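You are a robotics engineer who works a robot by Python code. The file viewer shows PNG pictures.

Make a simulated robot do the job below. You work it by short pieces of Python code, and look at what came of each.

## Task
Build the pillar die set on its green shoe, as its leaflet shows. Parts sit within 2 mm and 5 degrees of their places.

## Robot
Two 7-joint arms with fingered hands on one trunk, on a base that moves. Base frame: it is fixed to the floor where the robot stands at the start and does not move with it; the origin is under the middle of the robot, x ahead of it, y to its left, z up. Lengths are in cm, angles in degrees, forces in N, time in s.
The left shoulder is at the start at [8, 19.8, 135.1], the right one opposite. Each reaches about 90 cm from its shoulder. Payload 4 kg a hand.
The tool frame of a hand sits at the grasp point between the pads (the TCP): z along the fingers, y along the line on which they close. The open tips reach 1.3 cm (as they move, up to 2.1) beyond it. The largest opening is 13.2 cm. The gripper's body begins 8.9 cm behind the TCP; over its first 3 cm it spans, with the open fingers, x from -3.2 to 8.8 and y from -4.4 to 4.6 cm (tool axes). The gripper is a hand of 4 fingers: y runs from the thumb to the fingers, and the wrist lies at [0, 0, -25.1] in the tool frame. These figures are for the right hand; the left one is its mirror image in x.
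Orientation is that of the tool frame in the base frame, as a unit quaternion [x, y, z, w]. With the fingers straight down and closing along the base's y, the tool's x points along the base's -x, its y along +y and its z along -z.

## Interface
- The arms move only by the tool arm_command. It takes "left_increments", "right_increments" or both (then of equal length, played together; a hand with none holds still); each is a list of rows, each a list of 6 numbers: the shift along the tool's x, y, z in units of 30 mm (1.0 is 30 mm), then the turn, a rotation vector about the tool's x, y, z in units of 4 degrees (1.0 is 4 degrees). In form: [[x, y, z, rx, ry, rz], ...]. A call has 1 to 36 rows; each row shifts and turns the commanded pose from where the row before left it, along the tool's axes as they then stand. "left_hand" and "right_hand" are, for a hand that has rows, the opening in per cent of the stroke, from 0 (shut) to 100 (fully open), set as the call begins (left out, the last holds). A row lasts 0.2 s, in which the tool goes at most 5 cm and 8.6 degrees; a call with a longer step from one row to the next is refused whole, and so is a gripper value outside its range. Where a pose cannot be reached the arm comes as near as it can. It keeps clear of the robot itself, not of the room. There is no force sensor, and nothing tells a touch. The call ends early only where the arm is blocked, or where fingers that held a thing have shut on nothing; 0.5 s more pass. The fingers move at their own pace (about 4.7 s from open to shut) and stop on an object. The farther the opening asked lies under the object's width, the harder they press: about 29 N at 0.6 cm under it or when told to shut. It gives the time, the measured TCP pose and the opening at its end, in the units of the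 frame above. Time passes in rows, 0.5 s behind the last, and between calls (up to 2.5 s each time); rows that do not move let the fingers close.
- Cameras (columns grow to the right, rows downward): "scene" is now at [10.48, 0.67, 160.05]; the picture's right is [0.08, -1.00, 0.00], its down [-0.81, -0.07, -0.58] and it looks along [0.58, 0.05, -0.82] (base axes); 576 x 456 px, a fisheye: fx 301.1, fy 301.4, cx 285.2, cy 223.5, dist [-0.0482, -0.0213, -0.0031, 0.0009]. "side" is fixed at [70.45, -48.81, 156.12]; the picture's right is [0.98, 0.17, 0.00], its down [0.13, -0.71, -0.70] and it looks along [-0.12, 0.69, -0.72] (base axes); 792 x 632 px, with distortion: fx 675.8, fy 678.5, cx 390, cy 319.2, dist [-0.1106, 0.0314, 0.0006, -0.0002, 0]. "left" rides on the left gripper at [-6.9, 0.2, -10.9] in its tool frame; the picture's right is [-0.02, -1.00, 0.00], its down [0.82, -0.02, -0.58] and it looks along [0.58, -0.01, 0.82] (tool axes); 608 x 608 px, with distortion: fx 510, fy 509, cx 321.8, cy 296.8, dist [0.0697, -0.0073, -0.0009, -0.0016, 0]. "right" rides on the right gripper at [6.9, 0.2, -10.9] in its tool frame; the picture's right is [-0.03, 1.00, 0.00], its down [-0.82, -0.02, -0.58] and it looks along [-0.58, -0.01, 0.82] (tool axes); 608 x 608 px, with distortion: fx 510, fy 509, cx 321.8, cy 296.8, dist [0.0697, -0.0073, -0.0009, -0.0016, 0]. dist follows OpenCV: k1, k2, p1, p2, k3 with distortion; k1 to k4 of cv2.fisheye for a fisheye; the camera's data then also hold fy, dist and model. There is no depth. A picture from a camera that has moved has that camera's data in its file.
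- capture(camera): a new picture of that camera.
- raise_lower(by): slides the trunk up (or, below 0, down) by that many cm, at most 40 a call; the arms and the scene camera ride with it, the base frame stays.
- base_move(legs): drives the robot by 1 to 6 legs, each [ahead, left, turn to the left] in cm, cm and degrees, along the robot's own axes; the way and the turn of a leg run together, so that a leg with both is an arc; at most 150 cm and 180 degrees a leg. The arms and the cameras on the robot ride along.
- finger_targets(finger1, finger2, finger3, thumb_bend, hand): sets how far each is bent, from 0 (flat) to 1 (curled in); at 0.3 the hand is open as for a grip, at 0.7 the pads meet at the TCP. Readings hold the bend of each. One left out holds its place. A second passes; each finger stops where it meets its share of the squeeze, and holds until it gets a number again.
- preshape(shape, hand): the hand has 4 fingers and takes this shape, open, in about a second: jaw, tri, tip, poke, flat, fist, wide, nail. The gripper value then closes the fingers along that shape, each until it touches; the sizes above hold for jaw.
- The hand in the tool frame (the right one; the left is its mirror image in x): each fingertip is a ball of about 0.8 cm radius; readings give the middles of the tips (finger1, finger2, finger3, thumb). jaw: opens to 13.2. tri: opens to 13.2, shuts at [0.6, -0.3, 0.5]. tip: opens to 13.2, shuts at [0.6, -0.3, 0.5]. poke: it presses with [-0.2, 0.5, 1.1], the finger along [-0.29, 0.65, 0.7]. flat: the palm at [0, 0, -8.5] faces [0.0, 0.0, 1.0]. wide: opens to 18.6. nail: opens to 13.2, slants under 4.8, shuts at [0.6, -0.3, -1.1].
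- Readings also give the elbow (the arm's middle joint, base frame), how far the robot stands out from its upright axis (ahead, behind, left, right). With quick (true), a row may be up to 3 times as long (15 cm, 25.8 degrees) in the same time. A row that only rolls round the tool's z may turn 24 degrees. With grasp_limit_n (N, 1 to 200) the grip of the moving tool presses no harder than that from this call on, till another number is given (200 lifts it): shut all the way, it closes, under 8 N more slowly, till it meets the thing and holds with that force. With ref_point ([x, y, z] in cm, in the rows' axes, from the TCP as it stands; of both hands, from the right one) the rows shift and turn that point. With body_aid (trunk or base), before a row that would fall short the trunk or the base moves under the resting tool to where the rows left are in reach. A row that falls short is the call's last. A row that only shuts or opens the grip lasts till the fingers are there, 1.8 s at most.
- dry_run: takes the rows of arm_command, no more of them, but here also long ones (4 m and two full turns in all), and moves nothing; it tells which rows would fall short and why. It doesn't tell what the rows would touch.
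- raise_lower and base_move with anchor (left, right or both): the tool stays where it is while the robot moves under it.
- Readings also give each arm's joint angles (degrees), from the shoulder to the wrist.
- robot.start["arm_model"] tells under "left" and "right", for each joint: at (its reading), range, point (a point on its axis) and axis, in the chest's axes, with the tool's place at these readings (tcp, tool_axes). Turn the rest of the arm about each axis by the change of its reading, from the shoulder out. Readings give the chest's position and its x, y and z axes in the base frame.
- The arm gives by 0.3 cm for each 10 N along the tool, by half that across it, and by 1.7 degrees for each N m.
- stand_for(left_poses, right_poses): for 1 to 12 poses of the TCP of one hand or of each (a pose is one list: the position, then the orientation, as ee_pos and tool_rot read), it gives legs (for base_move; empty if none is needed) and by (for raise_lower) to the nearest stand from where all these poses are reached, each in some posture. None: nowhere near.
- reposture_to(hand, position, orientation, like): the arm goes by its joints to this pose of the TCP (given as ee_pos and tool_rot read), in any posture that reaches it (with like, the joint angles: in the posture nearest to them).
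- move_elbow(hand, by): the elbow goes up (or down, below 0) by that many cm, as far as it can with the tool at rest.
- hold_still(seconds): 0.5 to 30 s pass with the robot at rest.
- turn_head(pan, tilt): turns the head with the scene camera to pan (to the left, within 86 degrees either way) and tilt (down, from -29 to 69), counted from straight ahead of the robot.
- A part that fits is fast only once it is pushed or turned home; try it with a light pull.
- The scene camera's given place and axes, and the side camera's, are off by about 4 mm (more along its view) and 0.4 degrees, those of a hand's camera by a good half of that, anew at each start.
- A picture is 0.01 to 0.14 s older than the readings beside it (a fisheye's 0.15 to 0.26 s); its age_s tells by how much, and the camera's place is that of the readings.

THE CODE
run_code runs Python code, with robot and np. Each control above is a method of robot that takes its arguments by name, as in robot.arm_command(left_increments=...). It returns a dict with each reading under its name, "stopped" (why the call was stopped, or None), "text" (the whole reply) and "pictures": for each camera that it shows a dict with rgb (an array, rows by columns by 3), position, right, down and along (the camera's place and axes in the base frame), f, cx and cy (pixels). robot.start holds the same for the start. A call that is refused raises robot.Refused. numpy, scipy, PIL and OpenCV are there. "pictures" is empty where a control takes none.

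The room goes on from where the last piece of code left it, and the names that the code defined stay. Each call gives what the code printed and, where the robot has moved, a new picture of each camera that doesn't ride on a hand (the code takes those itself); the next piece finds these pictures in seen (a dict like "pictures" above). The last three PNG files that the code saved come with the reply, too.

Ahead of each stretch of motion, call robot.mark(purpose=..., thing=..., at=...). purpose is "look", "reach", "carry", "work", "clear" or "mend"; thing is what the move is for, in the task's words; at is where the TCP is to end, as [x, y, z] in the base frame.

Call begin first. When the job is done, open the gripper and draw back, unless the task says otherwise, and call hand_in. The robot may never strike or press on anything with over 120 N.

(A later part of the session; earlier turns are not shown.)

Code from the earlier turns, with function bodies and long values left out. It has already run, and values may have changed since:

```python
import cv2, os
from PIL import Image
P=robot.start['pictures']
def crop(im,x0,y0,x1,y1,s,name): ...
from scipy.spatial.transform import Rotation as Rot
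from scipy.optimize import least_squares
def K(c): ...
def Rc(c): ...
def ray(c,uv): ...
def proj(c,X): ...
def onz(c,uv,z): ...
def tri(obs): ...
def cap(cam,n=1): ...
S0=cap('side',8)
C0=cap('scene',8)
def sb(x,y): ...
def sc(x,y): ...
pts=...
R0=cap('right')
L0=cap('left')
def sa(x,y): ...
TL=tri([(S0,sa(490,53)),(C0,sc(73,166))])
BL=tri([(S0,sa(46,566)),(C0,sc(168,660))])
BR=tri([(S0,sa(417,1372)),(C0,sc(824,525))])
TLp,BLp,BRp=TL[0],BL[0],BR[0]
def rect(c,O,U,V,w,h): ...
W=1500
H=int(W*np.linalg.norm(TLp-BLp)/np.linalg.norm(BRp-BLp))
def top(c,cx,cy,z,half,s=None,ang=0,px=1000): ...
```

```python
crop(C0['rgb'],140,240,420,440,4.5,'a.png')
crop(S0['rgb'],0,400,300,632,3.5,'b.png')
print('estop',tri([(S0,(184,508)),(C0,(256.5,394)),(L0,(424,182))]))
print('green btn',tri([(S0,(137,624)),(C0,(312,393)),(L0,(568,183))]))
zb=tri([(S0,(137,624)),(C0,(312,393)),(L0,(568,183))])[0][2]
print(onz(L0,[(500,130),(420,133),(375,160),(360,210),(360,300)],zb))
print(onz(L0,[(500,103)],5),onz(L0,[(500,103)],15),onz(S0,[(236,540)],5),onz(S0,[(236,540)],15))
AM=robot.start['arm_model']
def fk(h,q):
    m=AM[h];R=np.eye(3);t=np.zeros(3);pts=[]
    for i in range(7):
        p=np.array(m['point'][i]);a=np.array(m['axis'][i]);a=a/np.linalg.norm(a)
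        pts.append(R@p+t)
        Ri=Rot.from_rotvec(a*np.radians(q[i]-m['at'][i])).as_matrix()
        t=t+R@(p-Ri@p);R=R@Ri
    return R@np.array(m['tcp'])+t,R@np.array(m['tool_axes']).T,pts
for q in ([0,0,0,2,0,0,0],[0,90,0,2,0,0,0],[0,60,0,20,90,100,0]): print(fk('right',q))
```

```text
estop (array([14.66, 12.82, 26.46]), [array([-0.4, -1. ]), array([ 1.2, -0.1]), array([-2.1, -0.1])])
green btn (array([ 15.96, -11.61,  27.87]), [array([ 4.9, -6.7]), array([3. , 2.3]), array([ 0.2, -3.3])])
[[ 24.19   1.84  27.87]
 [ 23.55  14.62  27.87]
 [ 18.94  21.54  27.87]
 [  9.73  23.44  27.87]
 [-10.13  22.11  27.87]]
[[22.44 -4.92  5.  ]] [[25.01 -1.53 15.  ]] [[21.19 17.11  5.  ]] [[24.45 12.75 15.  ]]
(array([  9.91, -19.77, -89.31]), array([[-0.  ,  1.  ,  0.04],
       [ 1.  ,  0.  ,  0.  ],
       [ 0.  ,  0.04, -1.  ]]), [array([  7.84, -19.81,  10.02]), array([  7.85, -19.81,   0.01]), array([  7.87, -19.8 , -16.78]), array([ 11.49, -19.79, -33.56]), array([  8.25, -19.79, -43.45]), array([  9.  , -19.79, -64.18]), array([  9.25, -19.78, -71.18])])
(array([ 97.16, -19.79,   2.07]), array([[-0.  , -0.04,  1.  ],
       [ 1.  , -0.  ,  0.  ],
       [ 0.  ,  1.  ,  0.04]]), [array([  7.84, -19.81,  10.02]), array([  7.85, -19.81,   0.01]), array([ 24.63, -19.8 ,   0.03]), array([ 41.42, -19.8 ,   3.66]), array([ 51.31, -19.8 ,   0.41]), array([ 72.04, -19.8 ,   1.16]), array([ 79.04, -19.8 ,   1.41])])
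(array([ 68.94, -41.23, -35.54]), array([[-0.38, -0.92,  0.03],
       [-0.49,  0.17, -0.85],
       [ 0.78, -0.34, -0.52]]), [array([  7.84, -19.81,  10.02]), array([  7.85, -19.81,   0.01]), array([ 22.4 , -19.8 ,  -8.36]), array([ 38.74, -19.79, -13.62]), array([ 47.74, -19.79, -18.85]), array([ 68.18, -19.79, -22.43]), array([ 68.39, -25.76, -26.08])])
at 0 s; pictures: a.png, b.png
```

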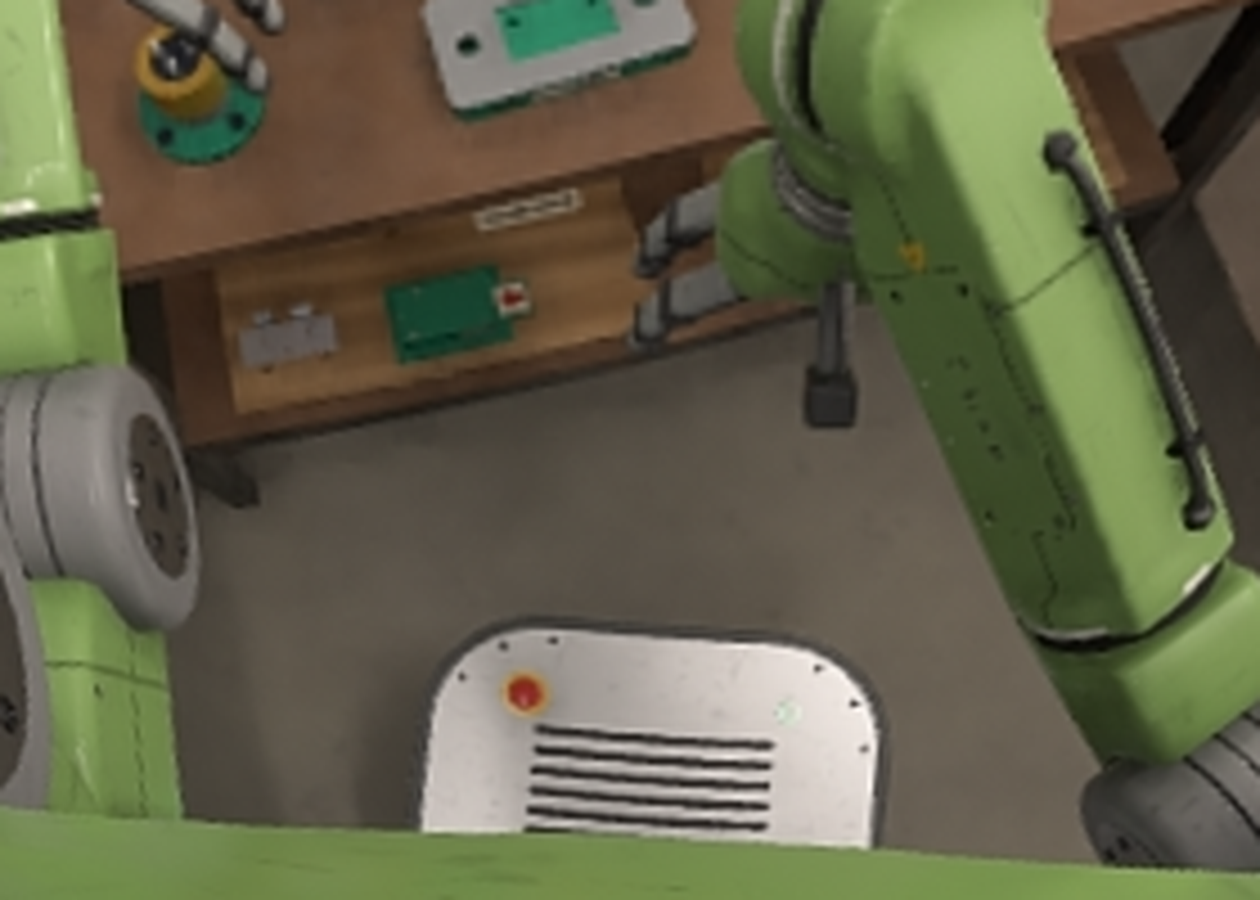

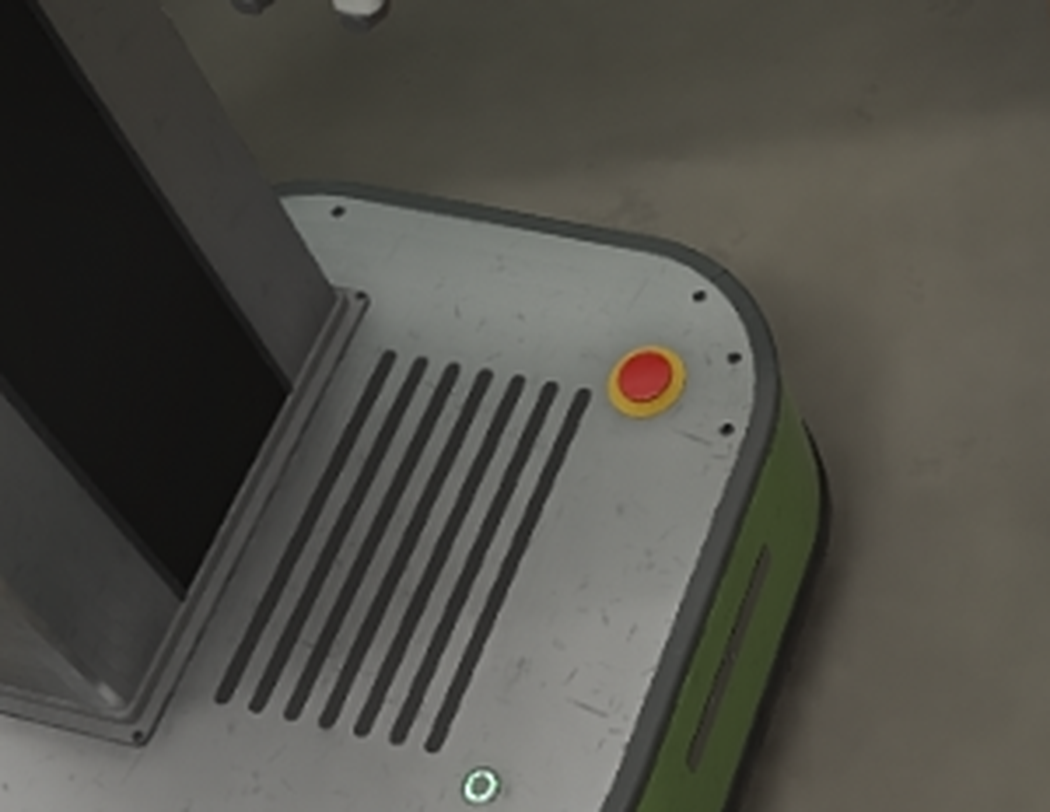

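```python
TA=19.7; tf=np.array([np.cos(np.radians(TA)),np.sin(np.radians(TA)),0]); tl=np.array([-tf[1],tf[0],0])
def T(X): X=np.array(X).reshape(-1,3); return np.c_[X@tf,X@tl,X[:,2]]
s2=lambda x,y:(140+x/4.5-.4,240+y/4.5-.4)
X,e=tri([(R0,(65,243)),(C0,s2(1175,190))]);print('shelf corner',X,e,T(X))
X2,e=tri([(R0,(1077-608,157)),(C0,s2(513,298))]);print('arrow',X2,e,T(X2))
print('shelf L',T(onz(C0,[s2(190,447)],X[2])),'leg foot',T(onz(C0,[s2(250,505)],0)))
print('green table',T(onz(S0,[(110,222),(283,198),(355,190)],80)))
print('piercing tool top',tri([(S0,(352,228)),(C0,s2(173,52))]), T(tri([(S0,(352,228)),(C0,s2(173,52))])[0]))
print('left hand',T(robot.start['left_ee_pos']))
def Rdown(yaw):
    # yaw: direction (deg, base) of the tool's -x  (= the way the right hand camera looks)
    return Rot.from_euler('z',yaw,degrees=True).as_matrix()@np.diag([-1.,1,-1])
def ik(h,p,R,q0):
    lo,hi=np.array(AM[h]['range']).T
    def f(q):
        a,b,_=fk(h,q); return np.r_[a-p,20*Rot.from_matrix(b@R.T).as_rotvec(),1e-4*(q-q0)]
    r=least_squares(f,np.clip(q0,lo+.1,hi-.1),bounds=(lo,hi),max_nfev=40)
    return r.x,np.linalg.norm(r.fun[:6])
def chest(p,R,bf,bl,hd,zc):
    B=bf*tf+bl*tl+np.array([0,0,zc]);Rb=Rot.from_euler('z',hd,degrees=True).as_matrix()
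    return Rb.T@(np.array(p)-B),Rb.T@R
tg={'die':(83,-0.5,82.5),'dow1':(73.1,31.2,85.5),'pilB':(80.4,10.6,96),'shoe':(57.1,11,83.5),'shoeHi':(57.1,11,100),'top':(66.5,21,83.5),'str':(71.5,7.5,82)}
for st in [(16,12,20,130),(16,12,20,125),(15,10,30,128),(16,8,20,125)]:
    print(st)
    for k,p in tg.items():
        q,e=ik('right',*chest(p,Rdown(20),*st),np.array([0,20,50,40,105,120,48.]))
        print('  ',k,q.round(0),round(e,2))
```

```text
shelf corner [ 71.91 -53.36  27.2 ] [array([3.5, 5.5]), array([0.8, 2.1])] [[ 49.72 -74.47  27.2 ]]
arrow [56.28 19.33 26.75] [array([-0.2,  0.8]), array([-0.1,  0.3])] [[59.5  -0.78 26.75]]
shelf L [[50.04 36.05 27.2 ]] leg foot [[49.45 37.44  0.  ]]
green table [[14.81 37.16 80.  ]
 [47.45 38.72 80.  ]
 [61.42 38.93 80.  ]]
piercing tool top (array([49.13, 35.17, 88.17]), [array([-1. ,  1.2]), array([-0.5, -0.7])]) [[58.11 16.55 88.17]]
left hand [[ 50.95  14.58 100.69]]
(16, 12, 20, 130)
   die [ 21.  41.  21.  26. 146. 106.  35.] 0.0
   dow1 [-12.  34.  28.  32. 141. 116.  63.] 0.0
   pilB [ 10.  31.  47.  29. 129. 136.  29.] 0.0
   shoe [  2. -29.  60.  77. 128. 138.  35.] 0.0
   shoeHi [  2. -43.  95.  71. 106. 164.  13.] 2.11
   top [ -6.   1.  49.  53. 133. 130.  49.] 0.0
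   str [ 12.   3.  49.  48. 137. 124.  35.] 0.0
(16, 12, 20, 125)
   die [ 21.  38.  30.  28. 141. 117.  30.] 0.0
   dow1 [-12.  33.  35.  33. 135. 127.  57.] 0.0
   pilB [ 10.  34.  54.  23. 124. 143.  24.] 0.0
   shoe [  2. -34.  73.  73. 120. 147.  28.] 0.0
   shoeHi [  2. -46.  95.  80. 106. 164.  13.] 4.97
   top [ -6.  -1.  58.  51. 126. 139.  43.] 0.0
   str [ 12.   1.  57.  47. 130. 134.  29.] 0.0
(15, 10, 30, 128)
   die [ 32.  30.  34.  31. 142. 115.  30.] 0.0
   dow1 [ -3.  26.  37.  37. 136. 125.  59.] 0.0
   pilB [ 20.  24.  59.  28. 124. 142.  24.] 0.0
   shoe [ 12. -36.  64.  82. 124. 143.  32.] 0.0
   shoeHi [ 12. -52.  95.  83. 106. 164.  14.] 3.42
   top [  3.  -6.  56.  57. 129. 136.  46.] 0.0
   str [ 22.  -4.  55.  53. 133. 130.  31.] 0.0
(16, 8, 20, 125)
   die [ 17.  32.  34.  30. 139. 120.  32.] 0.0
   dow1 [-16.  37.  31.  32. 136. 125.  63.] 0.0
   pilB [  6.  32.  56.  23. 123. 144.  27.] 0.0
   shoe [ -5. -34.  73.  74. 120. 148.  35.] 0.0
   shoeHi [ -5. -45.  95.  80. 106. 164.  20.] 4.96
   top [-11.   1.  56.  51. 127. 139.  48.] 0.0
   str [  7.  -1.  57.  49. 130. 135.  33.] 0.0
at 0 s; pictures: none, as the robot has not moved
```

```python
lib=r'''
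import numpy as np, cv2
from PIL import Image
from scipy.spatial.transform import Rotation as Rot
from scipy.optimize import least_squares
from scipy.ndimage import map_coordinates, gaussian_filter
PAR={};PRI={}
def setp(n,v,s): PAR[n]=float(v);PRI[n]=(float(v),s)
def set6(n,v,s):
    for i in range(6): setp(n+'.'+'xyzabc'[i],v[i],s[i])
def g6(p,n): return np.array([p[n+'.'+k] for k in 'xyzabc'])
def n6(n,ks='xyzabc'): return [n+'.'+k for k in ks]
def rv(d): return cv2.Rodrigues(np.radians(np.array(d,float)))[0]
def pose(p,n):
    v=g6(p,n); return rv([v[3],v[4],0])@rv([0,0,v[5]]),v[:3]
VIEWS={}
def addview(name,c,cam,sp=0.04,sr=0.12):
    c=dict(c);c.pop('all',None);c['cam']=cam;c['name']=name
    c['sm']=gaussian_filter(c['rgb'].astype(np.float32),(0.6,0.6,0))
    U,_,Vt=np.linalg.svd(np.array([c['right'],c['down'],c['along']],float));c['R0']=U@Vt
    VIEWS[name]=c;set6('v'+name,[0]*6,[sp]*3+[sr]*3);return c
def campose(p,name):
    c=VIEWS[name];m=g6(p,'m'+c['cam'])+g6(p,'v'+name)
    return rv(m[3:])@c['R0'],np.array(c['position'])+m[:3]@c['R0']
def cam(name,p=None):
    R,t=campose(p or PAR,name);c=dict(VIEWS[name]);c['right'],c['down'],c['along']=R;c['position']=t;return c
def pj(c,R,t,X):
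    q=(X-t)@R.T;x=q[:,0]/q[:,2];y=q[:,1]/q[:,2];r2=x*x+y*y;d=c['dist']
    if c['model']=='fisheye':
        r=np.sqrt(r2)+1e-12;th=np.arctan(r);t2=th*th;s=th*(1+t2*(d[0]+t2*(d[1]+t2*(d[2]+t2*d[3]))))/r;xd=x*s;yd=y*s
    else:
        r2=np.minimum(r2,4)
        s=1+r2*(d[0]+r2*(d[1]+r2*d[4]));xd=x*s+2*d[2]*x*y+d[3]*(r2+2*x*x);yd=y*s+d[2]*(r2+2*y*y)+2*d[3]*x*y
    return np.c_[c['f']*xd+c['cx'],c['fy']*yd+c['cy']]
def seg(a,b,n=20,m=0.06):
    t=np.linspace(m,1-m,n)[:,None];return np.array(a,float)*(1-t)+np.array(b,float)*t
def circ(x,y,z,r,n=24,a0=0,a1=360):
    a=np.radians(a0+(np.arange(n)+.5)/n*(a1-a0));return np.c_[x+r*np.cos(a),y+r*np.sin(a),np.full(n,z)]
def rectc(d,pre,a,b,z,n=20,ch=0,x0=0):
    d[pre+'B']=seg((x0+a,b-ch,z),(x0+a,-b+ch,z),n);d[pre+'F']=seg((x0-a,b-ch,z),(x0-a,-b+ch,z),n)
    d[pre+'L']=seg((x0+a-ch,b,z),(x0-a+ch,b,z),n*2//3);d[pre+'R']=seg((x0+a-ch,-b,z),(x0-a+ch,-b,z),n*2//3)
# object frames: x to the back, y to the left, origin on the top face
def m_shoe(p,e=None):
    d={};rectc(d,'o',p['s.a'],p['s.b'],0,30,0.8);rectc(d,'p',p['s.pa'],p['s.pb'],0,20)
    rectc(d,'u',p['s.a'],p['s.b'],-p['s.h'],20,0.8);rectc(d,'q',p['s.pa'],p['s.pb'],-p['s.pd'],12,0.4)
    d['hL']=circ(0,p['hy'],0,p['s.rL']);d['hR']=circ(0,-p['hy'],0,p['s.rR'])
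    d['dL']=circ(p['dx'],p['dy'],-p['s.pd'],p['s.rd'],16);d['dR']=circ(p['dx'],-p['dy'],-p['s.pd'],p['s.rd'],16)
    return d
def dee(d,p,k):
    d['Da']=circ(p[k+'.Dx'],0,0,p[k+'.Dr'],24,-85,85);d['Df']=seg((p[k+'.Df'],1.2,0),(p[k+'.Df'],-1.2,0),12)
def m_plate(k):
    def f(p,e=None):
        d={};rectc(d,'o',p[k+'.a'],p[k+'.b'],0,24);rectc(d,'u',p[k+'.a'],p[k+'.b'],-p[k+'.h'],18);dee(d,p,k)
        if k=='t': d['hL']=circ(0,p['hy'],0,p['t.rL']);d['hR']=circ(0,-p['hy'],0,p['t.rR'])
        else: d['dL']=circ(p['dx'],p['dy'],0,p[k+'.rd'],16);d['dR']=circ(p['dx'],-p['dy'],0,p[k+'.rd'],16)
        return d
    return f
MODEL={};OBS={};KIND={}
def curves(p,obj,eye):
    R,t=pose(p,obj);e=(eye-t)@R
    return {k:v@R.T+t for k,v in MODEL[obj](p,e).items()}
def facing(obj,eye,k):
    R,t=pose(PAR,obj);e=(eye-t)@R;kk=KIND.get(obj)
    if kk is None or k[0] not in 'uq' or len(k)!=2: return True
    a,b=(PAR[kk+'.a'],PAR[kk+'.b']) if k[0]=='u' else (PAR['s.pa'],PAR['s.pb'])
    s={'B':e[0]-a,'F':-e[0]-a,'L':e[1]-b,'R':-e[1]-b}[k[1]]/abs(e[2])
    return s>0.25 if k[0]=='u' else s<-0.35 and np.linalg.norm(e)<50
def find(view,obj,rng=3,only=None,skip=(),thr=5,mask=None):
    c=VIEWS[view];R,t=campose(PAR,view);out={};H,W=c['rgb'].shape[:2]
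    if mask is None: mask=c.get('mask')
    for k,X in curves(PAR,obj,t).items():
        if (only and k not in only) or k in skip or not facing(obj,t,k): continue
        u=pj(c,R,t,X);tg=np.gradient(u,axis=0);tg/=np.linalg.norm(tg,axis=1,keepdims=True)+1e-9;n=np.c_[-tg[:,1],tg[:,0]]
        s=np.arange(-rng-.5,rng+.51,.25);G=u[:,None]+n[:,None]*s[None,:,None]
        I=np.stack([map_coordinates(c['sm'][...,j],[G[...,1],G[...,0]],order=1,mode='nearest') for j in range(3)],-1)
        dI=I[:,4:]-I[:,:-4];lum=dI@np.array([.3,.59,.11])
        g=np.sqrt(lum**2+0.15*((dI-lum[...,None])**2).sum(-1));g=gaussian_filter(g,(0,1.2),mode='nearest');s=s[2:-2]
        idx=[];pt=[]
        for i in range(len(u)):
            if not(3<u[i,0]<W-4 and 3<u[i,1]<H-4) or ((X[i]-t)@R[2])<2: continue
            if mask is not None and mask[int(u[i,1]),int(u[i,0])]: continue
            pk=[j for j in range(1,len(s)-1) if g[i,j]>=g[i,j-1] and g[i,j]>g[i,j+1] and g[i,j]>thr]
            if not pk: continue
            j=max(pk,key=lambda j:g[i,j]*np.exp(-.5*(s[j]/rng)**2))
            o=.5*(g[i,j-1]-g[i,j+1])/(g[i,j-1]-2*g[i,j]+g[i,j+1]-1e-9)
            idx.append(i);pt.append(u[i]+n[i]*(s[j]+.25*o))
        if idx: out[k]=(np.array(idx),np.array(pt),n[idx])
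    OBS[(view,obj)]=out
def res1(p,key):
    view,obj=key;c=VIEWS[view];R,t=campose(p,view);o=OBS[key]
    if not o: return np.zeros(0)
    cv=curves(p,obj,t)
    X=np.vstack([cv[k][v[0]] for k,v in o.items()]);pt=np.vstack([v[1] for v in o.values()]);n=np.vstack([v[2] for v in o.values()])
    return ((pj(c,R,t,X)-pt)*n).sum(1)
SD={}
def solve(keys,free,sig=0.7,extra=None,rob=0.5):
    x0=np.array([PAR[k] for k in free]);mu=np.array([PRI[k][0] for k in free]);sg=np.array([PRI[k][1] for k in free])
    def f(x):
        p=dict(PAR);p.update(zip(free,x+x0));r=np.concatenate([res1(p,k) for k in keys]+[np.zeros(0)])
        r=np.sign(r)*rob*np.sqrt(np.log1p((r/rob)**2))/sig
        return np.r_[r,(x+x0-mu)/sg,extra(p) if extra else []]
    def J(x):
        f0=f(x);return np.stack([(f(x+1e-5*e)-f0)/1e-5 for e in np.eye(len(x))],1)
    r=least_squares(f,np.zeros(len(x0)),J,method='lm',max_nfev=15,xtol=1e-5,ftol=1e-5)
    PAR.update(zip(free,r.x+x0));SD.update(zip(free,np.sqrt(np.diag(np.linalg.inv(r.jac.T@r.jac)))))
def stat(keys): print(' '.join('%s/%s:%d,%.2f'%(k[0],k[1],len(res1(PAR,k)),np.median(np.abs(res1(PAR,k))) if OBS[k] else -1) for k in keys))
def show(names): print(' '.join('%s=%.3f(%.3f)'%(k,PAR[k],SD.get(k,0)) for k in names))
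def draw(view,objs,box=None,size=1000,name=None,obs=True,flip=False,gam=1):
    c=VIEWS[view];R,t=campose(PAR,view);H,W=c['rgb'].shape[:2]
    U=[pj(c,R,t,X) for o in objs for k,X in curves(PAR,o,t).items() if facing(o,t,k)]
    if box is None:
        A=np.vstack(U);box=[max(0,int(A[:,0].min())-12),max(0,int(A[:,1].min())-12),min(W,int(A[:,0].max())+12),min(H,int(A[:,1].max())+12)]
    x0,y0,x1,y1=box;s=size/max(x1-x0,y1-y0)
    src=(255*(c['rgb'][y0:y1,x0:x1]/255.)**gam).astype(np.uint8)
    im=cv2.resize(src,None,fx=s,fy=s,interpolation=cv2.INTER_CUBIC)
    def dot(u,col):
        for q in u:
            if abs(q).max()<5000: cv2.circle(im,(int(((q[0]-x0+.5)*s-.5)*16),int(((q[1]-y0+.5)*s-.5)*16)),20,col,-1,cv2.LINE_AA,4)
    for u in U: dot(u,(255,0,0))
    if obs:
        for o in objs:
            for v in OBS.get((view,o),{}).values(): dot(v[1],(255,255,0))
    if flip: im=im[::-1,::-1]
    if name: Image.fromarray(im).save(name)
    return im
'''
exec(lib)
set6('mside',[0]*6,[.4,.4,.7,.4,.4,.4]);set6('mscene',[0]*6,[.4,.4,.7,.4,.4,.4]);set6('mright',[0]*6,[.22,.22,.35,.25,.25,.25])
R0=cap('right',6)
addview('S0',S0,'side');addview('C0',C0,'scene');addview('R0',R0,'right')
for k,v in {'s.a':4.6,'s.b':8.7,'s.h':2,'s.pa':2.05,'s.pb':3.7,'s.pd':.4,'hy':6.23,'s.rL':.8,'s.rR':.92,'dx':1.1,'dy':2.8,'s.rd':.37}.items(): setp(k,v,.3)
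print(onz(S0,[sb(*q) for q in [(934,777),(1061,830),(981,1017),(847,963),(955,811),(894,947),(1010,870),(980,950)]],82.4))
print(onz(S0,[sb(*q) for q in [(513,617),(721,567),(765,655),(556,714),(612,680),(693,657)]],81.6))
print(onz(S0,[sb(*q) for q in [(429,161),(556,146),(663,475),(524,494),(563,277),(580,333)]],83.4))
print(onz(S0,[sb(*q) for q in [(160,434),(278,412),(327,575),(203,597),(205,374),(281,640),(92,350),(297,314),(405,675),(185,720)]],82.1))
```

```text
[[81.47  3.16 82.4 ]
 [85.59  1.8  82.4 ]
 [83.13 -5.37 82.4 ]
 [78.98 -4.17 82.4 ]
 [82.18  1.96 82.4 ]
 [80.4  -3.37 82.4 ]
 [83.96  0.02 82.4 ]
 [83.06 -3.04 82.4 ]]
[[67.07  7.87 81.6 ]
 [73.98 11.28 81.6 ]
 [75.75  7.74 81.6 ]
 [69.    4.12 81.6 ]
 [70.7   5.82 81.6 ]
 [73.33  7.24 81.6 ]]
[[61.1  27.97 83.4 ]
 [65.91 29.7  83.4 ]
 [71.57 13.57 83.4 ]
 [66.85 11.87 83.4 ]
 [67.   22.59 83.4 ]
 [67.94 19.84 83.4 ]]
[[53.45 13.44 82.1 ]
 [57.47 15.23 82.1 ]
 [60.52  8.17 82.1 ]
 [56.5   6.48 82.1 ]
 [54.46 16.59 82.1 ]
 [59.47  5.16 82.1 ]
 [50.06 17.03 82.1 ]
 [57.26 20.18 82.1 ]
 [63.83  4.46 82.1 ]
 [56.95  1.39 82.1 ]]
at 0 s; pictures: none, as the robot has not moved
```

```python
for k,v in {'s.pa':2.2,'s.pb':3.83,'s.a':4.6,'s.b':8.55,'d.a':2.15,'d.b':3.8,'d.h':1.6,'d.Dx':-.5,'d.Dr':1.6,'d.Df':-.9,'d.rd':.37,
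 'y.a':2.08,'y.b':3.8,'y.h':.6,'y.Dx':-.5,'y.Dr':1.6,'y.Df':-.9,'y.rd':.37,
 't.a':2.52,'t.b':8.55,'t.h':1.6,'t.Dx':-.5,'t.Dr':1.55,'t.Df':-.9,'t.rL':.78,'t.rR':.9}.items(): setp(k,v,.3)
sg=[3,3,3,.01,.01,10]
set6('shoe',[56.97,10.87,82.1,0,0,23.7],sg);set6('die',[82.29,-1.14,82.4,0,0,161.3],sg);set6('strip',[71.45,7.75,81.6,0,0,117.2],sg);set6('top',[66.36,20.78,83.4,0,0,199.5],sg)
MODEL.update(shoe=m_shoe,die=m_plate('d'),strip=m_plate('y'),top=m_plate('t'));KIND.update(shoe='s',die='d',strip='y',top='t')
def polymask(view,polys,flip=False):
    m=np.zeros(VIEWS[view]['rgb'].shape[:2],np.uint8)
    for q in polys: cv2.fillPoly(m,[np.array(q,np.int32)],1)
    VIEWS[view]['mask']=(m[::-1,::-1] if flip else m)>0
polymask('R0',[[(608,270),(560,280),(555,330),(570,420),(570,470),(545,520),(520,608),(608,608)]])
objs=['shoe','die','strip','top']
r4=lambda x,y:(607-(x/4-.375),607-(y/4-.375))
def OP(p,o,x): R,t=pose(p,o); return np.array(x,float).reshape(-1,3)@R.T+t
PT=[('shoe',(0,-6.23,0),{'S0':sb(281,640),'C0':sc(619,951),'R0':r4(651,717)}),('shoe',(0,6.23,0),{'S0':sb(205,374),'C0':sc(384,1019)}),
('shoe',(1.1,2.8,-.4),{'S0':sb(254,446),'C0':sc(444,989),'R0':r4(216,822)}),
('die',(1.1,2.8,0),{'S0':sb(894,947),'C0':sc(794,652),'R0':r4(1049,176)}),('die',(1.1,-2.8,0),{'S0':sb(955,811),'R0':r4(853,143)}),
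('strip',(1.1,2.8,0),{'S0':sb(550,633),'C0':sc(594,815),'R0':r4(603,479)}),('strip',(1.1,-2.8,0),{'S0':sb(702,594),'C0':sc(556,738),'R0':r4(523,358)}),
('top',(0,6.23,0),{'S0':sb(579,435),'C0':sc(451,785),'R0':r4(254,409)}),('top',(0,-6.23,0),{'S0':sb(504,193),'C0':sc(229,832)})]
def PJ(view,X,p=None): return pj(VIEWS[view],*campose(p or PAR,view),np.array(X,float).reshape(-1,3))
def ex(p): return np.concatenate([PJ(v,OP(p,o,x),p)[0]-uv for o,x,d in PT for v,uv in d.items()])/.4
free=sum([n6(o,'xyzc') for o in objs],[])+n6('mside')+n6('mscene')+n6('mright')
solve([],free,extra=ex);show(free);print(np.abs(ex(PAR)*.4).max())
dims=[k for k in PAR if k[:2] in('s.','d.','y.','t.')]+['hy','dx','dy']
keys=[(v,o) for v in('S0','C0','R0') for o in objs]
import time;t0=time.time()
for rg in(2,1.5):
    for k in keys: find(*k,rng=rg,skip=('uF','uB','uL','uR') if k[0]=='C0' else ())
    solve(keys,free+dims)
print(time.time()-t0);stat(keys);show(free);show(dims)
draw('S0',objs,name='a.png',size=1300,obs=False);draw('R0',objs,name='b.png',size=1300,flip=True,obs=False);
```

```text
shoe.x=56.980(0.280) shoe.y=10.657(0.247) shoe.z=82.115(0.311) shoe.c=23.899(0.342) die.x=82.344(0.301) die.y=-1.245(0.284) die.z=82.541(0.346) die.c=161.731(0.618) strip.x=71.420(0.292) strip.y=7.440(0.266) strip.z=81.772(0.331) strip.c=117.330(0.512) top.x=66.338(0.300) top.y=20.522(0.264) top.z=83.550(0.330) top.c=199.802(0.411) mside.x=0.003(0.339) mside.y=0.058(0.338) mside.z=-0.109(0.399) mside.a=0.036(0.214) mside.b=0.026(0.226) mside.c=0.122(0.232) mscene.x=0.128(0.340) mscene.y=0.105(0.342) mscene.z=-0.328(0.431) mscene.a=0.193(0.228) mscene.b=-0.275(0.228) mscene.c=-0.039(0.255) mright.x=0.068(0.200) mright.y=0.025(0.202) mright.z=0.064(0.296) mright.a=-0.062(0.205) mright.b=-0.050(0.212) mright.c=0.008(0.192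)
0.33029839771114666
8.631053924560547
S0/shoe:259,0.11 S0/die:155,0.13 S0/strip:159,0.13 S0/top:168,0.11 C0/shoe:242,0.16 C0/die:108,0.22 C0/strip:101,0.21 C0/top:164,0.20 R0/shoe:209,0.11 R0/die:170,0.11 R0/strip:159,0.15 R0/top:51,0.13
shoe.x=56.917(0.303) shoe.y=10.509(0.263) shoe.z=82.227(0.357) shoe.c=23.835(0.207) die.x=82.244(0.426) die.y=-1.405(0.271) die.z=82.609(0.367) die.c=161.809(0.285) strip.x=71.358(0.371) strip.y=7.312(0.271) strip.z=81.803(0.364) strip.c=117.259(0.260) top.x=66.254(0.359) top.y=20.331(0.314) top.z=83.634(0.355) top.c=199.780(0.226) mside.x=0.118(0.321) mside.y=-0.075(0.303) mside.z=-0.149(0.479) mside.a=0.135(0.152) mside.b=0.137(0.197) mside.c=0.007(0.168) mscene.x=0.071(0.289) mscene.y=0.207(0.301) mscene.z=0.107(0.408) mscene.a=0.146(0.191) mscene.b=-0.378(0.197) mscene.c=0.030(0.179) mright.x=0.024(0.192) mright.y=0.022(0.197) mright.z=-0.013(0.276) mright.a=-0.056(0.118) mright.b=0.068(0.155) mright.c=0.034(0.156)
s.a=4.518(0.033) s.b=8.502(0.058) s.h=2.137(0.026) s.pa=2.224(0.019) s.pb=3.822(0.029) s.pd=0.469(0.017) s.rL=0.778(0.025) s.rR=0.935(0.014) s.rd=0.383(0.011) d.a=2.190(0.019) d.b=3.787(0.030) d.h=1.532(0.023) d.Dx=-0.804(0.065) d.Dr=1.480(0.044) d.Df=-1.235(0.027) d.rd=0.390(0.014) y.a=2.192(0.017) y.b=3.798(0.031) y.h=0.029(0.023) y.Dx=-0.773(0.061) y.Dr=1.527(0.048) y.Df=-0.832(0.100) y.rd=0.389(0.013) t.a=2.504(0.023) t.b=8.511(0.060) t.h=1.553(0.032) t.Dx=-0.757(0.084) t.Dr=1.470(0.064) t.Df=-0.994(0.092) t.rL=0.789(0.016) t.rR=0.944(0.026) hy=6.188(0.043) dx=1.088(0.014) dy=2.800(0.022)
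at 0 s; pictures: a.png, b.png
```

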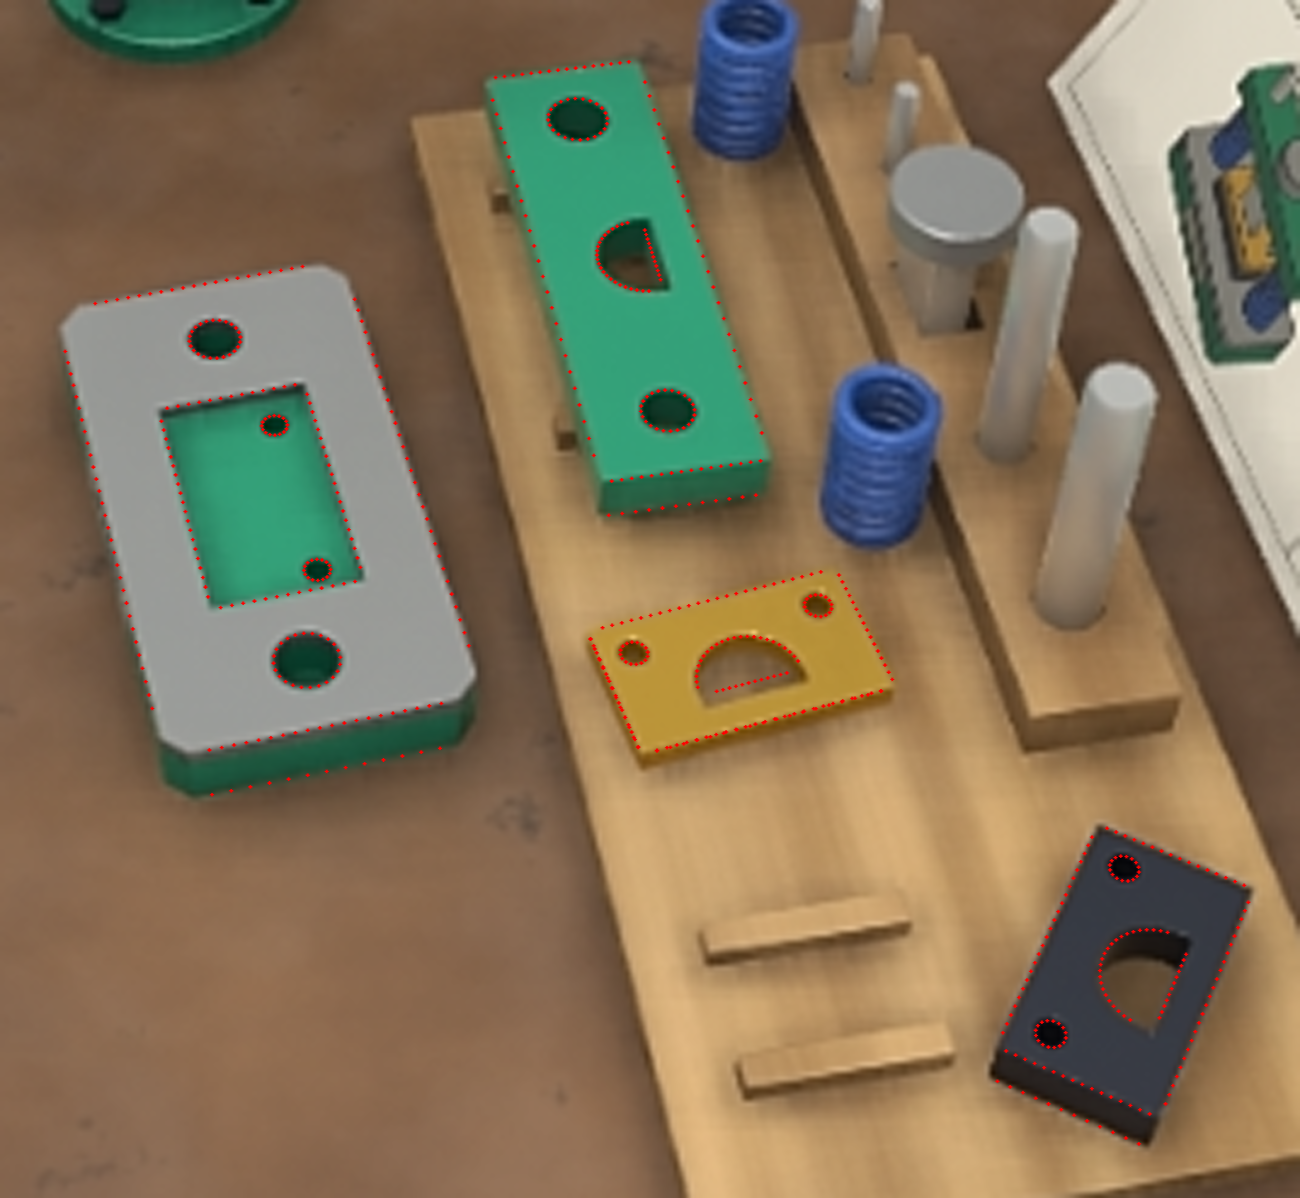

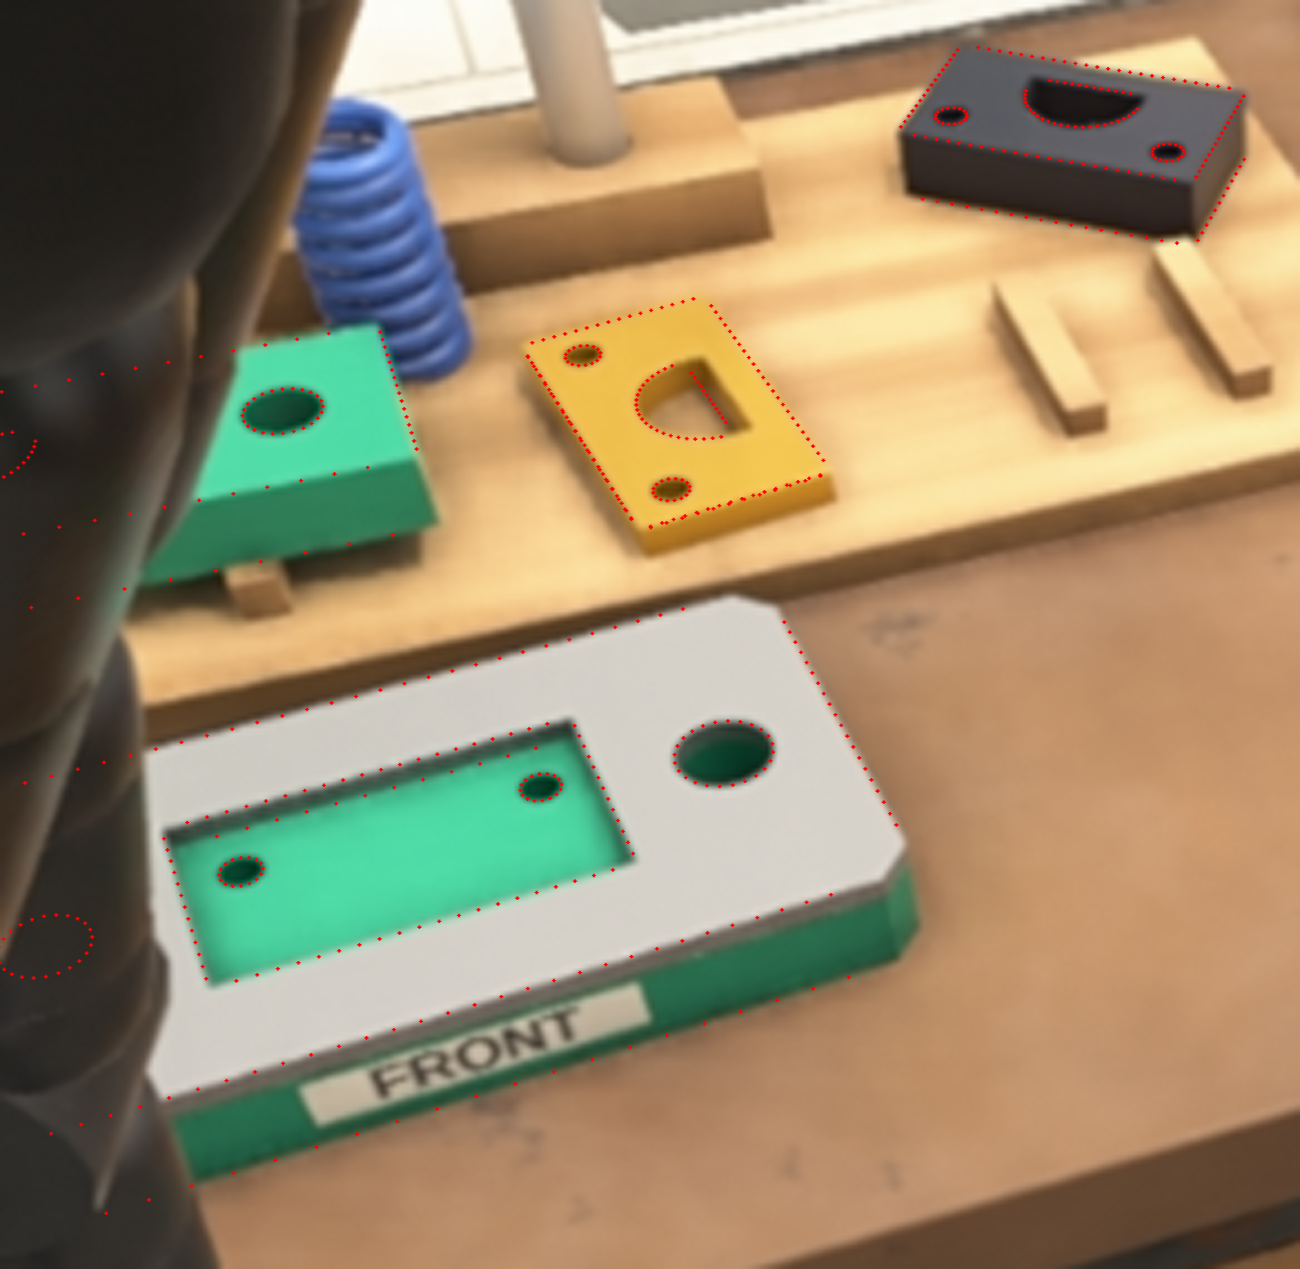

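```python
goal=18*tf+6*tl; th=np.radians(19.7)
V=np.array([[np.sin(th),-(1-np.cos(th))],[1-np.cos(th),np.sin(th)]])/th
ab=np.linalg.solve(V,goal[:2]);print(ab)
endp=goal+31.45*tf-4.95*tl+[0,0,100.7]
robot.mark(purpose='reach',thing='die block (drive up to the bench)',at=[float(v) for v in endp])
r=robot.base_move(legs=[[float(ab[0]),float(ab[1]),19.7]])
print(r['text'])
R1=cap('right',4);Image.fromarray(R1['rgb'][::-1,::-1]).save('a.png')
print(T([*r['robot x, y, heading'][:2],0]))
```

```text
[16.79  9.04]
time_s: 2.1
left_ee_pos: [45.06, 55.39, 100.69]
left_tool_rot: [-0.17, 0.985, 0.0, -0.002]
left_finger_gap: 13.2
left_shape: jaw
left_bend: [0.3, 0.3, 0.3, 0.3]
left_fingertips: [[-1.73, 7.39, 0.44], [1.76, 7.38, 0.53], [1.82, -7.42, 0.56], [-1.78, -7.44, 0.48]]
left_joint angles: [17.8, -32.8, 95.2, 52.5, 64.7, -153.5, 136.9]
left_elbow: [21.6, 37.59, 116.37]
right_ee_pos: [46.16, 17.74, 100.68]
right_tool_rot: [-0.17, 0.985, -0.002, -0.002]
right_finger_gap: 13.2
right_shape: jaw
right_bend: [0.3, 0.3, 0.3, 0.3]
right_fingertips: [[1.78, 7.36, 0.46], [-1.79, 7.41, 0.4], [-1.76, -7.38, 0.48], [1.77, -7.43, 0.54]]
right_joint angles: [-32.3, -57.0, 94.5, 80.5, 105.8, 163.9, 48.1]
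right_elbow: [28.23, -5.07, 114.76]
trunk travel left (down, up): [-76.0, 8.0]
robot x, y, heading: [14.33, 11.76, 19.4]
stands out: [52.6, 27.5, 39.5, 35.0]
chest position: [14.97, 11.97, 135.03]
chest axes: [[0.942, 0.3357, -0.0027], [-0.3357, 0.942, -0.0017], [0.0019, 0.0025, 1.0]]
head pan, tilt: [4.8, 54.6]
[[17.46  6.24  0.  ]]
at 2 s; pictures: scene, side, a.png
```

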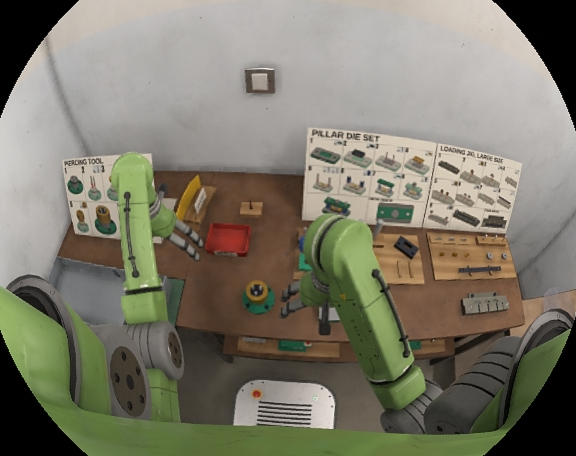

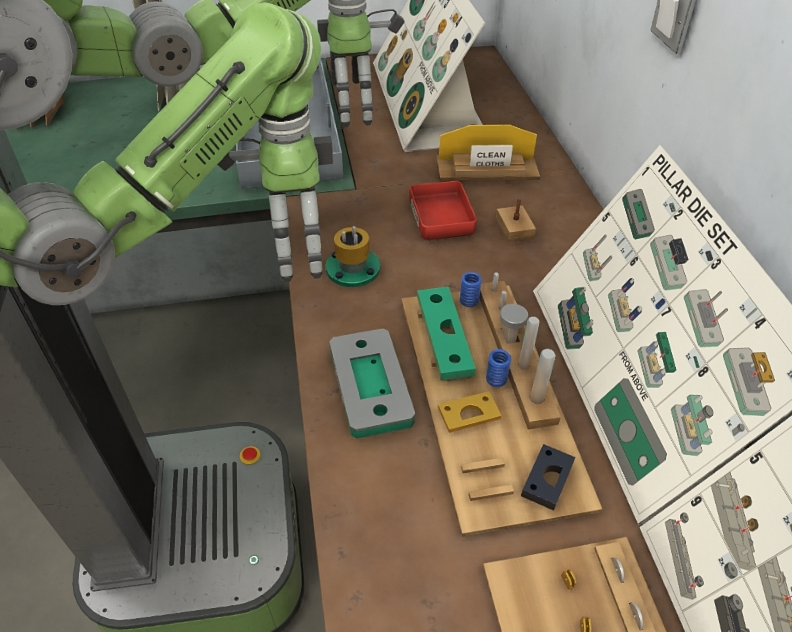

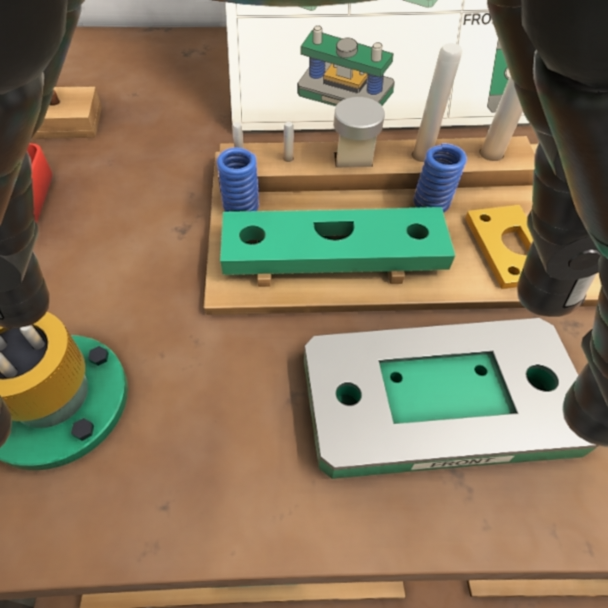

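```python
ST={}
def keep(name,c,cam_='right'):
    v=addview(name,c,cam_); v['tcp']=np.array(LAST['right_ee_pos']);v['Rt']=Rot.from_quat(LAST['right_tool_rot']).as_matrix();v['q']=LAST['right_joint angles'];v['tips']=np.array(LAST['right_fingertips']);return v
LAST=r
v=keep('R1',R1)
for nm,c,rr in(('R0',R0,robot.start),('R1',R1,r)):
    Rt=Rot.from_quat(rr['right_tool_rot']).as_matrix()
    print((c['position']-rr['right_ee_pos'])@Rt, np.degrees(Rot.from_matrix(VIEWS[nm]['R0']@Rt).as_rotvec()).round(3))
polymask('R1',[[(0,0),(80,0),(35,150),(38,250),(55,320),(15,440),(0,460)],[(485,0),(530,150),(528,250),(512,300),(560,330),(575,360),(558,420),(608,460),(608,0)]],True)
PT[0][2]['R1']=(607-542,607-378);PT[1][2]['R1']=(607-348,607-394);PT[7][2]['R1']=(607-417,607-231.5);PT[8][2]['R1']=(607-252,607-235);PT[6][2]['R1']=(607-485,607-218)
for k,v in {'y.h':.8,'y.Df':-1.25,'t.Df':-1.25}.items(): setp(k,v,.1)
free2=free+n6('vR0')+n6('vR1')
solve([],free2,extra=ex);print(np.abs(ex(PAR)*.4).max())
keys+=[('R1',o) for o in('shoe','top','strip')]
for rg in(2,1.5):
    for k in keys: find(*k,rng=rg,skip=('uF','uB','uL','uR') if k[0]=='C0' else ())
    solve(keys,free2+dims)
stat(keys);show(free2);show(dims)
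draw('R1',['shoe','top'],name='a.png',size=1300,flip=True,obs=False,box=(0,120,410,580));
def Rd(yaw): return Rdown(yaw)
CMD={'p':np.array(r['right_ee_pos']),'R':Rot.from_quat(r['right_tool_rot']).as_matrix()}
def rows_for(poses,p=None,R=None):
    p=CMD['p'] if p is None else p;R=CMD['R'] if R is None else R;rows=[]
    for p1,R1_ in poses:
        rows.append([float(x) for x in np.r_[R.T@(p1-p)/3,np.degrees(Rot.from_matrix(R.T@R1_).as_rotvec())/4]]);p,R=p1,R1_
    return rows
def yawof(R): return np.degrees(np.arctan2(-R[1,0],-R[0,0]))
from scipy.interpolate import PchipInterpolator
def path(way,v=3.0,w=7.0,minn=2,p=None,R=None):
    # way: list of (pos, R); smooth curve through them with eased timing
    Ps=[CMD['p'] if p is None else p]+[np.array(a,float) for a,b in way];Rs=[CMD['R'] if R is None else R]+[b for a,b in way]
    ys=np.degrees(np.unwrap(np.radians([yawof(b) for b in Rs])))
    tl_=[np.degrees(Rot.from_matrix(b@Rd(y).T).as_rotvec()) for b,y in zip(Rs,ys)]
    Y=np.c_[Ps,ys,tl_];d=np.diff(Y,axis=0)
    s=np.r_[0,np.cumsum(np.maximum(np.maximum(np.linalg.norm(d[:,:3],axis=1)/v,np.linalg.norm(d[:,3:],axis=1)/w),1e-3))]
    F=PchipInterpolator(s,Y);n=max(minn,int(np.ceil(s[-1]+1.5)))
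    while True:
        k=np.arange(n)+.5;sp=np.minimum(1,np.minimum(k+.3,n-k+.3)/2.5);u=np.cumsum(sp)/sp.sum()*s[-1];Z=F(np.minimum(u,s[-1]));dd=np.diff(np.vstack([Y[0],Z]),axis=0)
        if np.linalg.norm(dd[:,:3],axis=1).max()<min(4.8,v*1.25) and np.linalg.norm(dd[:,3:],axis=1).max()<8.4: break
        n+=1
    return [(z[:3],rv(z[4:])@Rd(z[3])) for z in Z]
def dry(poses):
    d=robot.dry_run(right_increments=rows_for(poses));print(d['text'])
ps=path([((62,4,99),Rd(45)),((81.5,-1.8,90),Rd(71.8))]);print(len(ps));dry(ps)
dry([(np.array(a,float),Rd(b)) for a,b in [((82.2,-1.4,90),71.8),((82.2,-1.4,83),71.8),((75,0,92),20),((57,10.5,90),-66),((57,10.5,84),-66),((60,15,95),-20),((73,31,92),20),((73,31,85.5),20),((73,31,95),20),((80.4,10.4,96),20),((57,10.5,99),20),((57,10.5,99),-66)]])
```

```text
[  6.91   0.17 -10.98] [ 27.31  28.05 -88.33]
[  6.95  -0.06 -10.96] [ 27.5   28.04 -88.34]
0.3467126535139755
S0/shoe:259,0.09 S0/die:159,0.14 S0/strip:171,0.12 S0/top:175,0.10 C0/shoe:242,0.17 C0/die:110,0.24 C0/strip:102,0.26 C0/top:164,0.17 R0/shoe:209,0.14 R0/die:170,0.11 R0/strip:154,0.13 R0/top:51,0.15 R1/shoe:271,0.10 R1/top:182,0.13 R1/strip:123,0.09
shoe.x=57.025(0.230) shoe.y=10.451(0.194) shoe.z=82.268(0.282) shoe.c=23.755(0.147) die.x=82.287(0.303) die.y=-1.482(0.244) die.z=82.677(0.289) die.c=161.748(0.257) strip.x=71.427(0.268) strip.y=7.231(0.219) strip.z=81.862(0.286) strip.c=117.140(0.202) top.x=66.365(0.253) top.y=20.255(0.208) top.z=83.671(0.283) top.c=199.701(0.160) mside.x=0.069(0.303) mside.y=-0.028(0.270) mside.z=-0.049(0.378) mside.a=0.132(0.119) mside.b=0.049(0.152) mside.c=-0.018(0.142) mscene.x=0.131(0.275) mscene.y=0.172(0.292) mscene.z=0.271(0.295) mscene.a=0.112(0.178) mscene.b=-0.380(0.182) mscene.c=-0.075(0.144) mright.x=0.096(0.162) mright.y=0.109(0.175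) mright.z=0.059(0.252) mright.a=-0.018(0.116) mright.b=0.130(0.127) mright.c=-0.010(0.131) vR0.x=-0.006(0.039) vR0.y=0.003(0.038) vR0.z=0.006(0.038) vR0.a=-0.004(0.087) vR0.b=0.049(0.091) vR0.c=-0.006(0.087) vR1.x=0.009(0.039) vR1.y=0.001(0.038) vR1.z=-0.005(0.038) vR1.a=-0.000(0.090) vR1.b=-0.019(0.094) vR1.c=0.004(0.086)
s.a=4.497(0.017) s.b=8.481(0.029) s.h=2.149(0.020) s.pa=2.223(0.010) s.pb=3.814(0.014) s.pd=0.469(0.013) s.rL=0.798(0.009) s.rR=0.944(0.009) s.rd=0.386(0.007) d.a=2.187(0.014) d.b=3.779(0.019) d.h=1.530(0.021) d.Dx=-0.824(0.061) d.Dr=1.491(0.041) d.Df=-1.233(0.026) d.rd=0.389(0.014) y.a=2.191(0.011) y.b=3.806(0.019) y.h=0.748(0.019) y.Dx=-0.780(0.041) y.Dr=1.541(0.032) y.Df=-1.276(0.017) y.rd=0.395(0.009) t.a=2.503(0.014) t.b=8.482(0.032) t.h=1.557(0.020) t.Dx=-0.811(0.042) t.Dr=1.510(0.029) t.Df=-1.220(0.020) t.rL=0.795(0.010) t.rR=0.954(0.012) hy=6.183(0.022) dx=1.091(0.010) dy=2.793(0.012)
16
every row is in reach
right fingertips at the last pose, as now bent (base frame): [[73.8, -1.4, 89.6], [74.9, 2.0, 89.6], [89.0, -2.6, 89.6], [87.8, -6.0, 89.6]]
every row is in reach
right fingertips at the last pose, as now bent (base frame): [[62.9, 14.9, 98.6], [64.4, 11.6, 98.6], [50.8, 5.6, 98.6], [49.4, 8.9, 98.6]]
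at 2 s; pictures: scene, side, a.png
```

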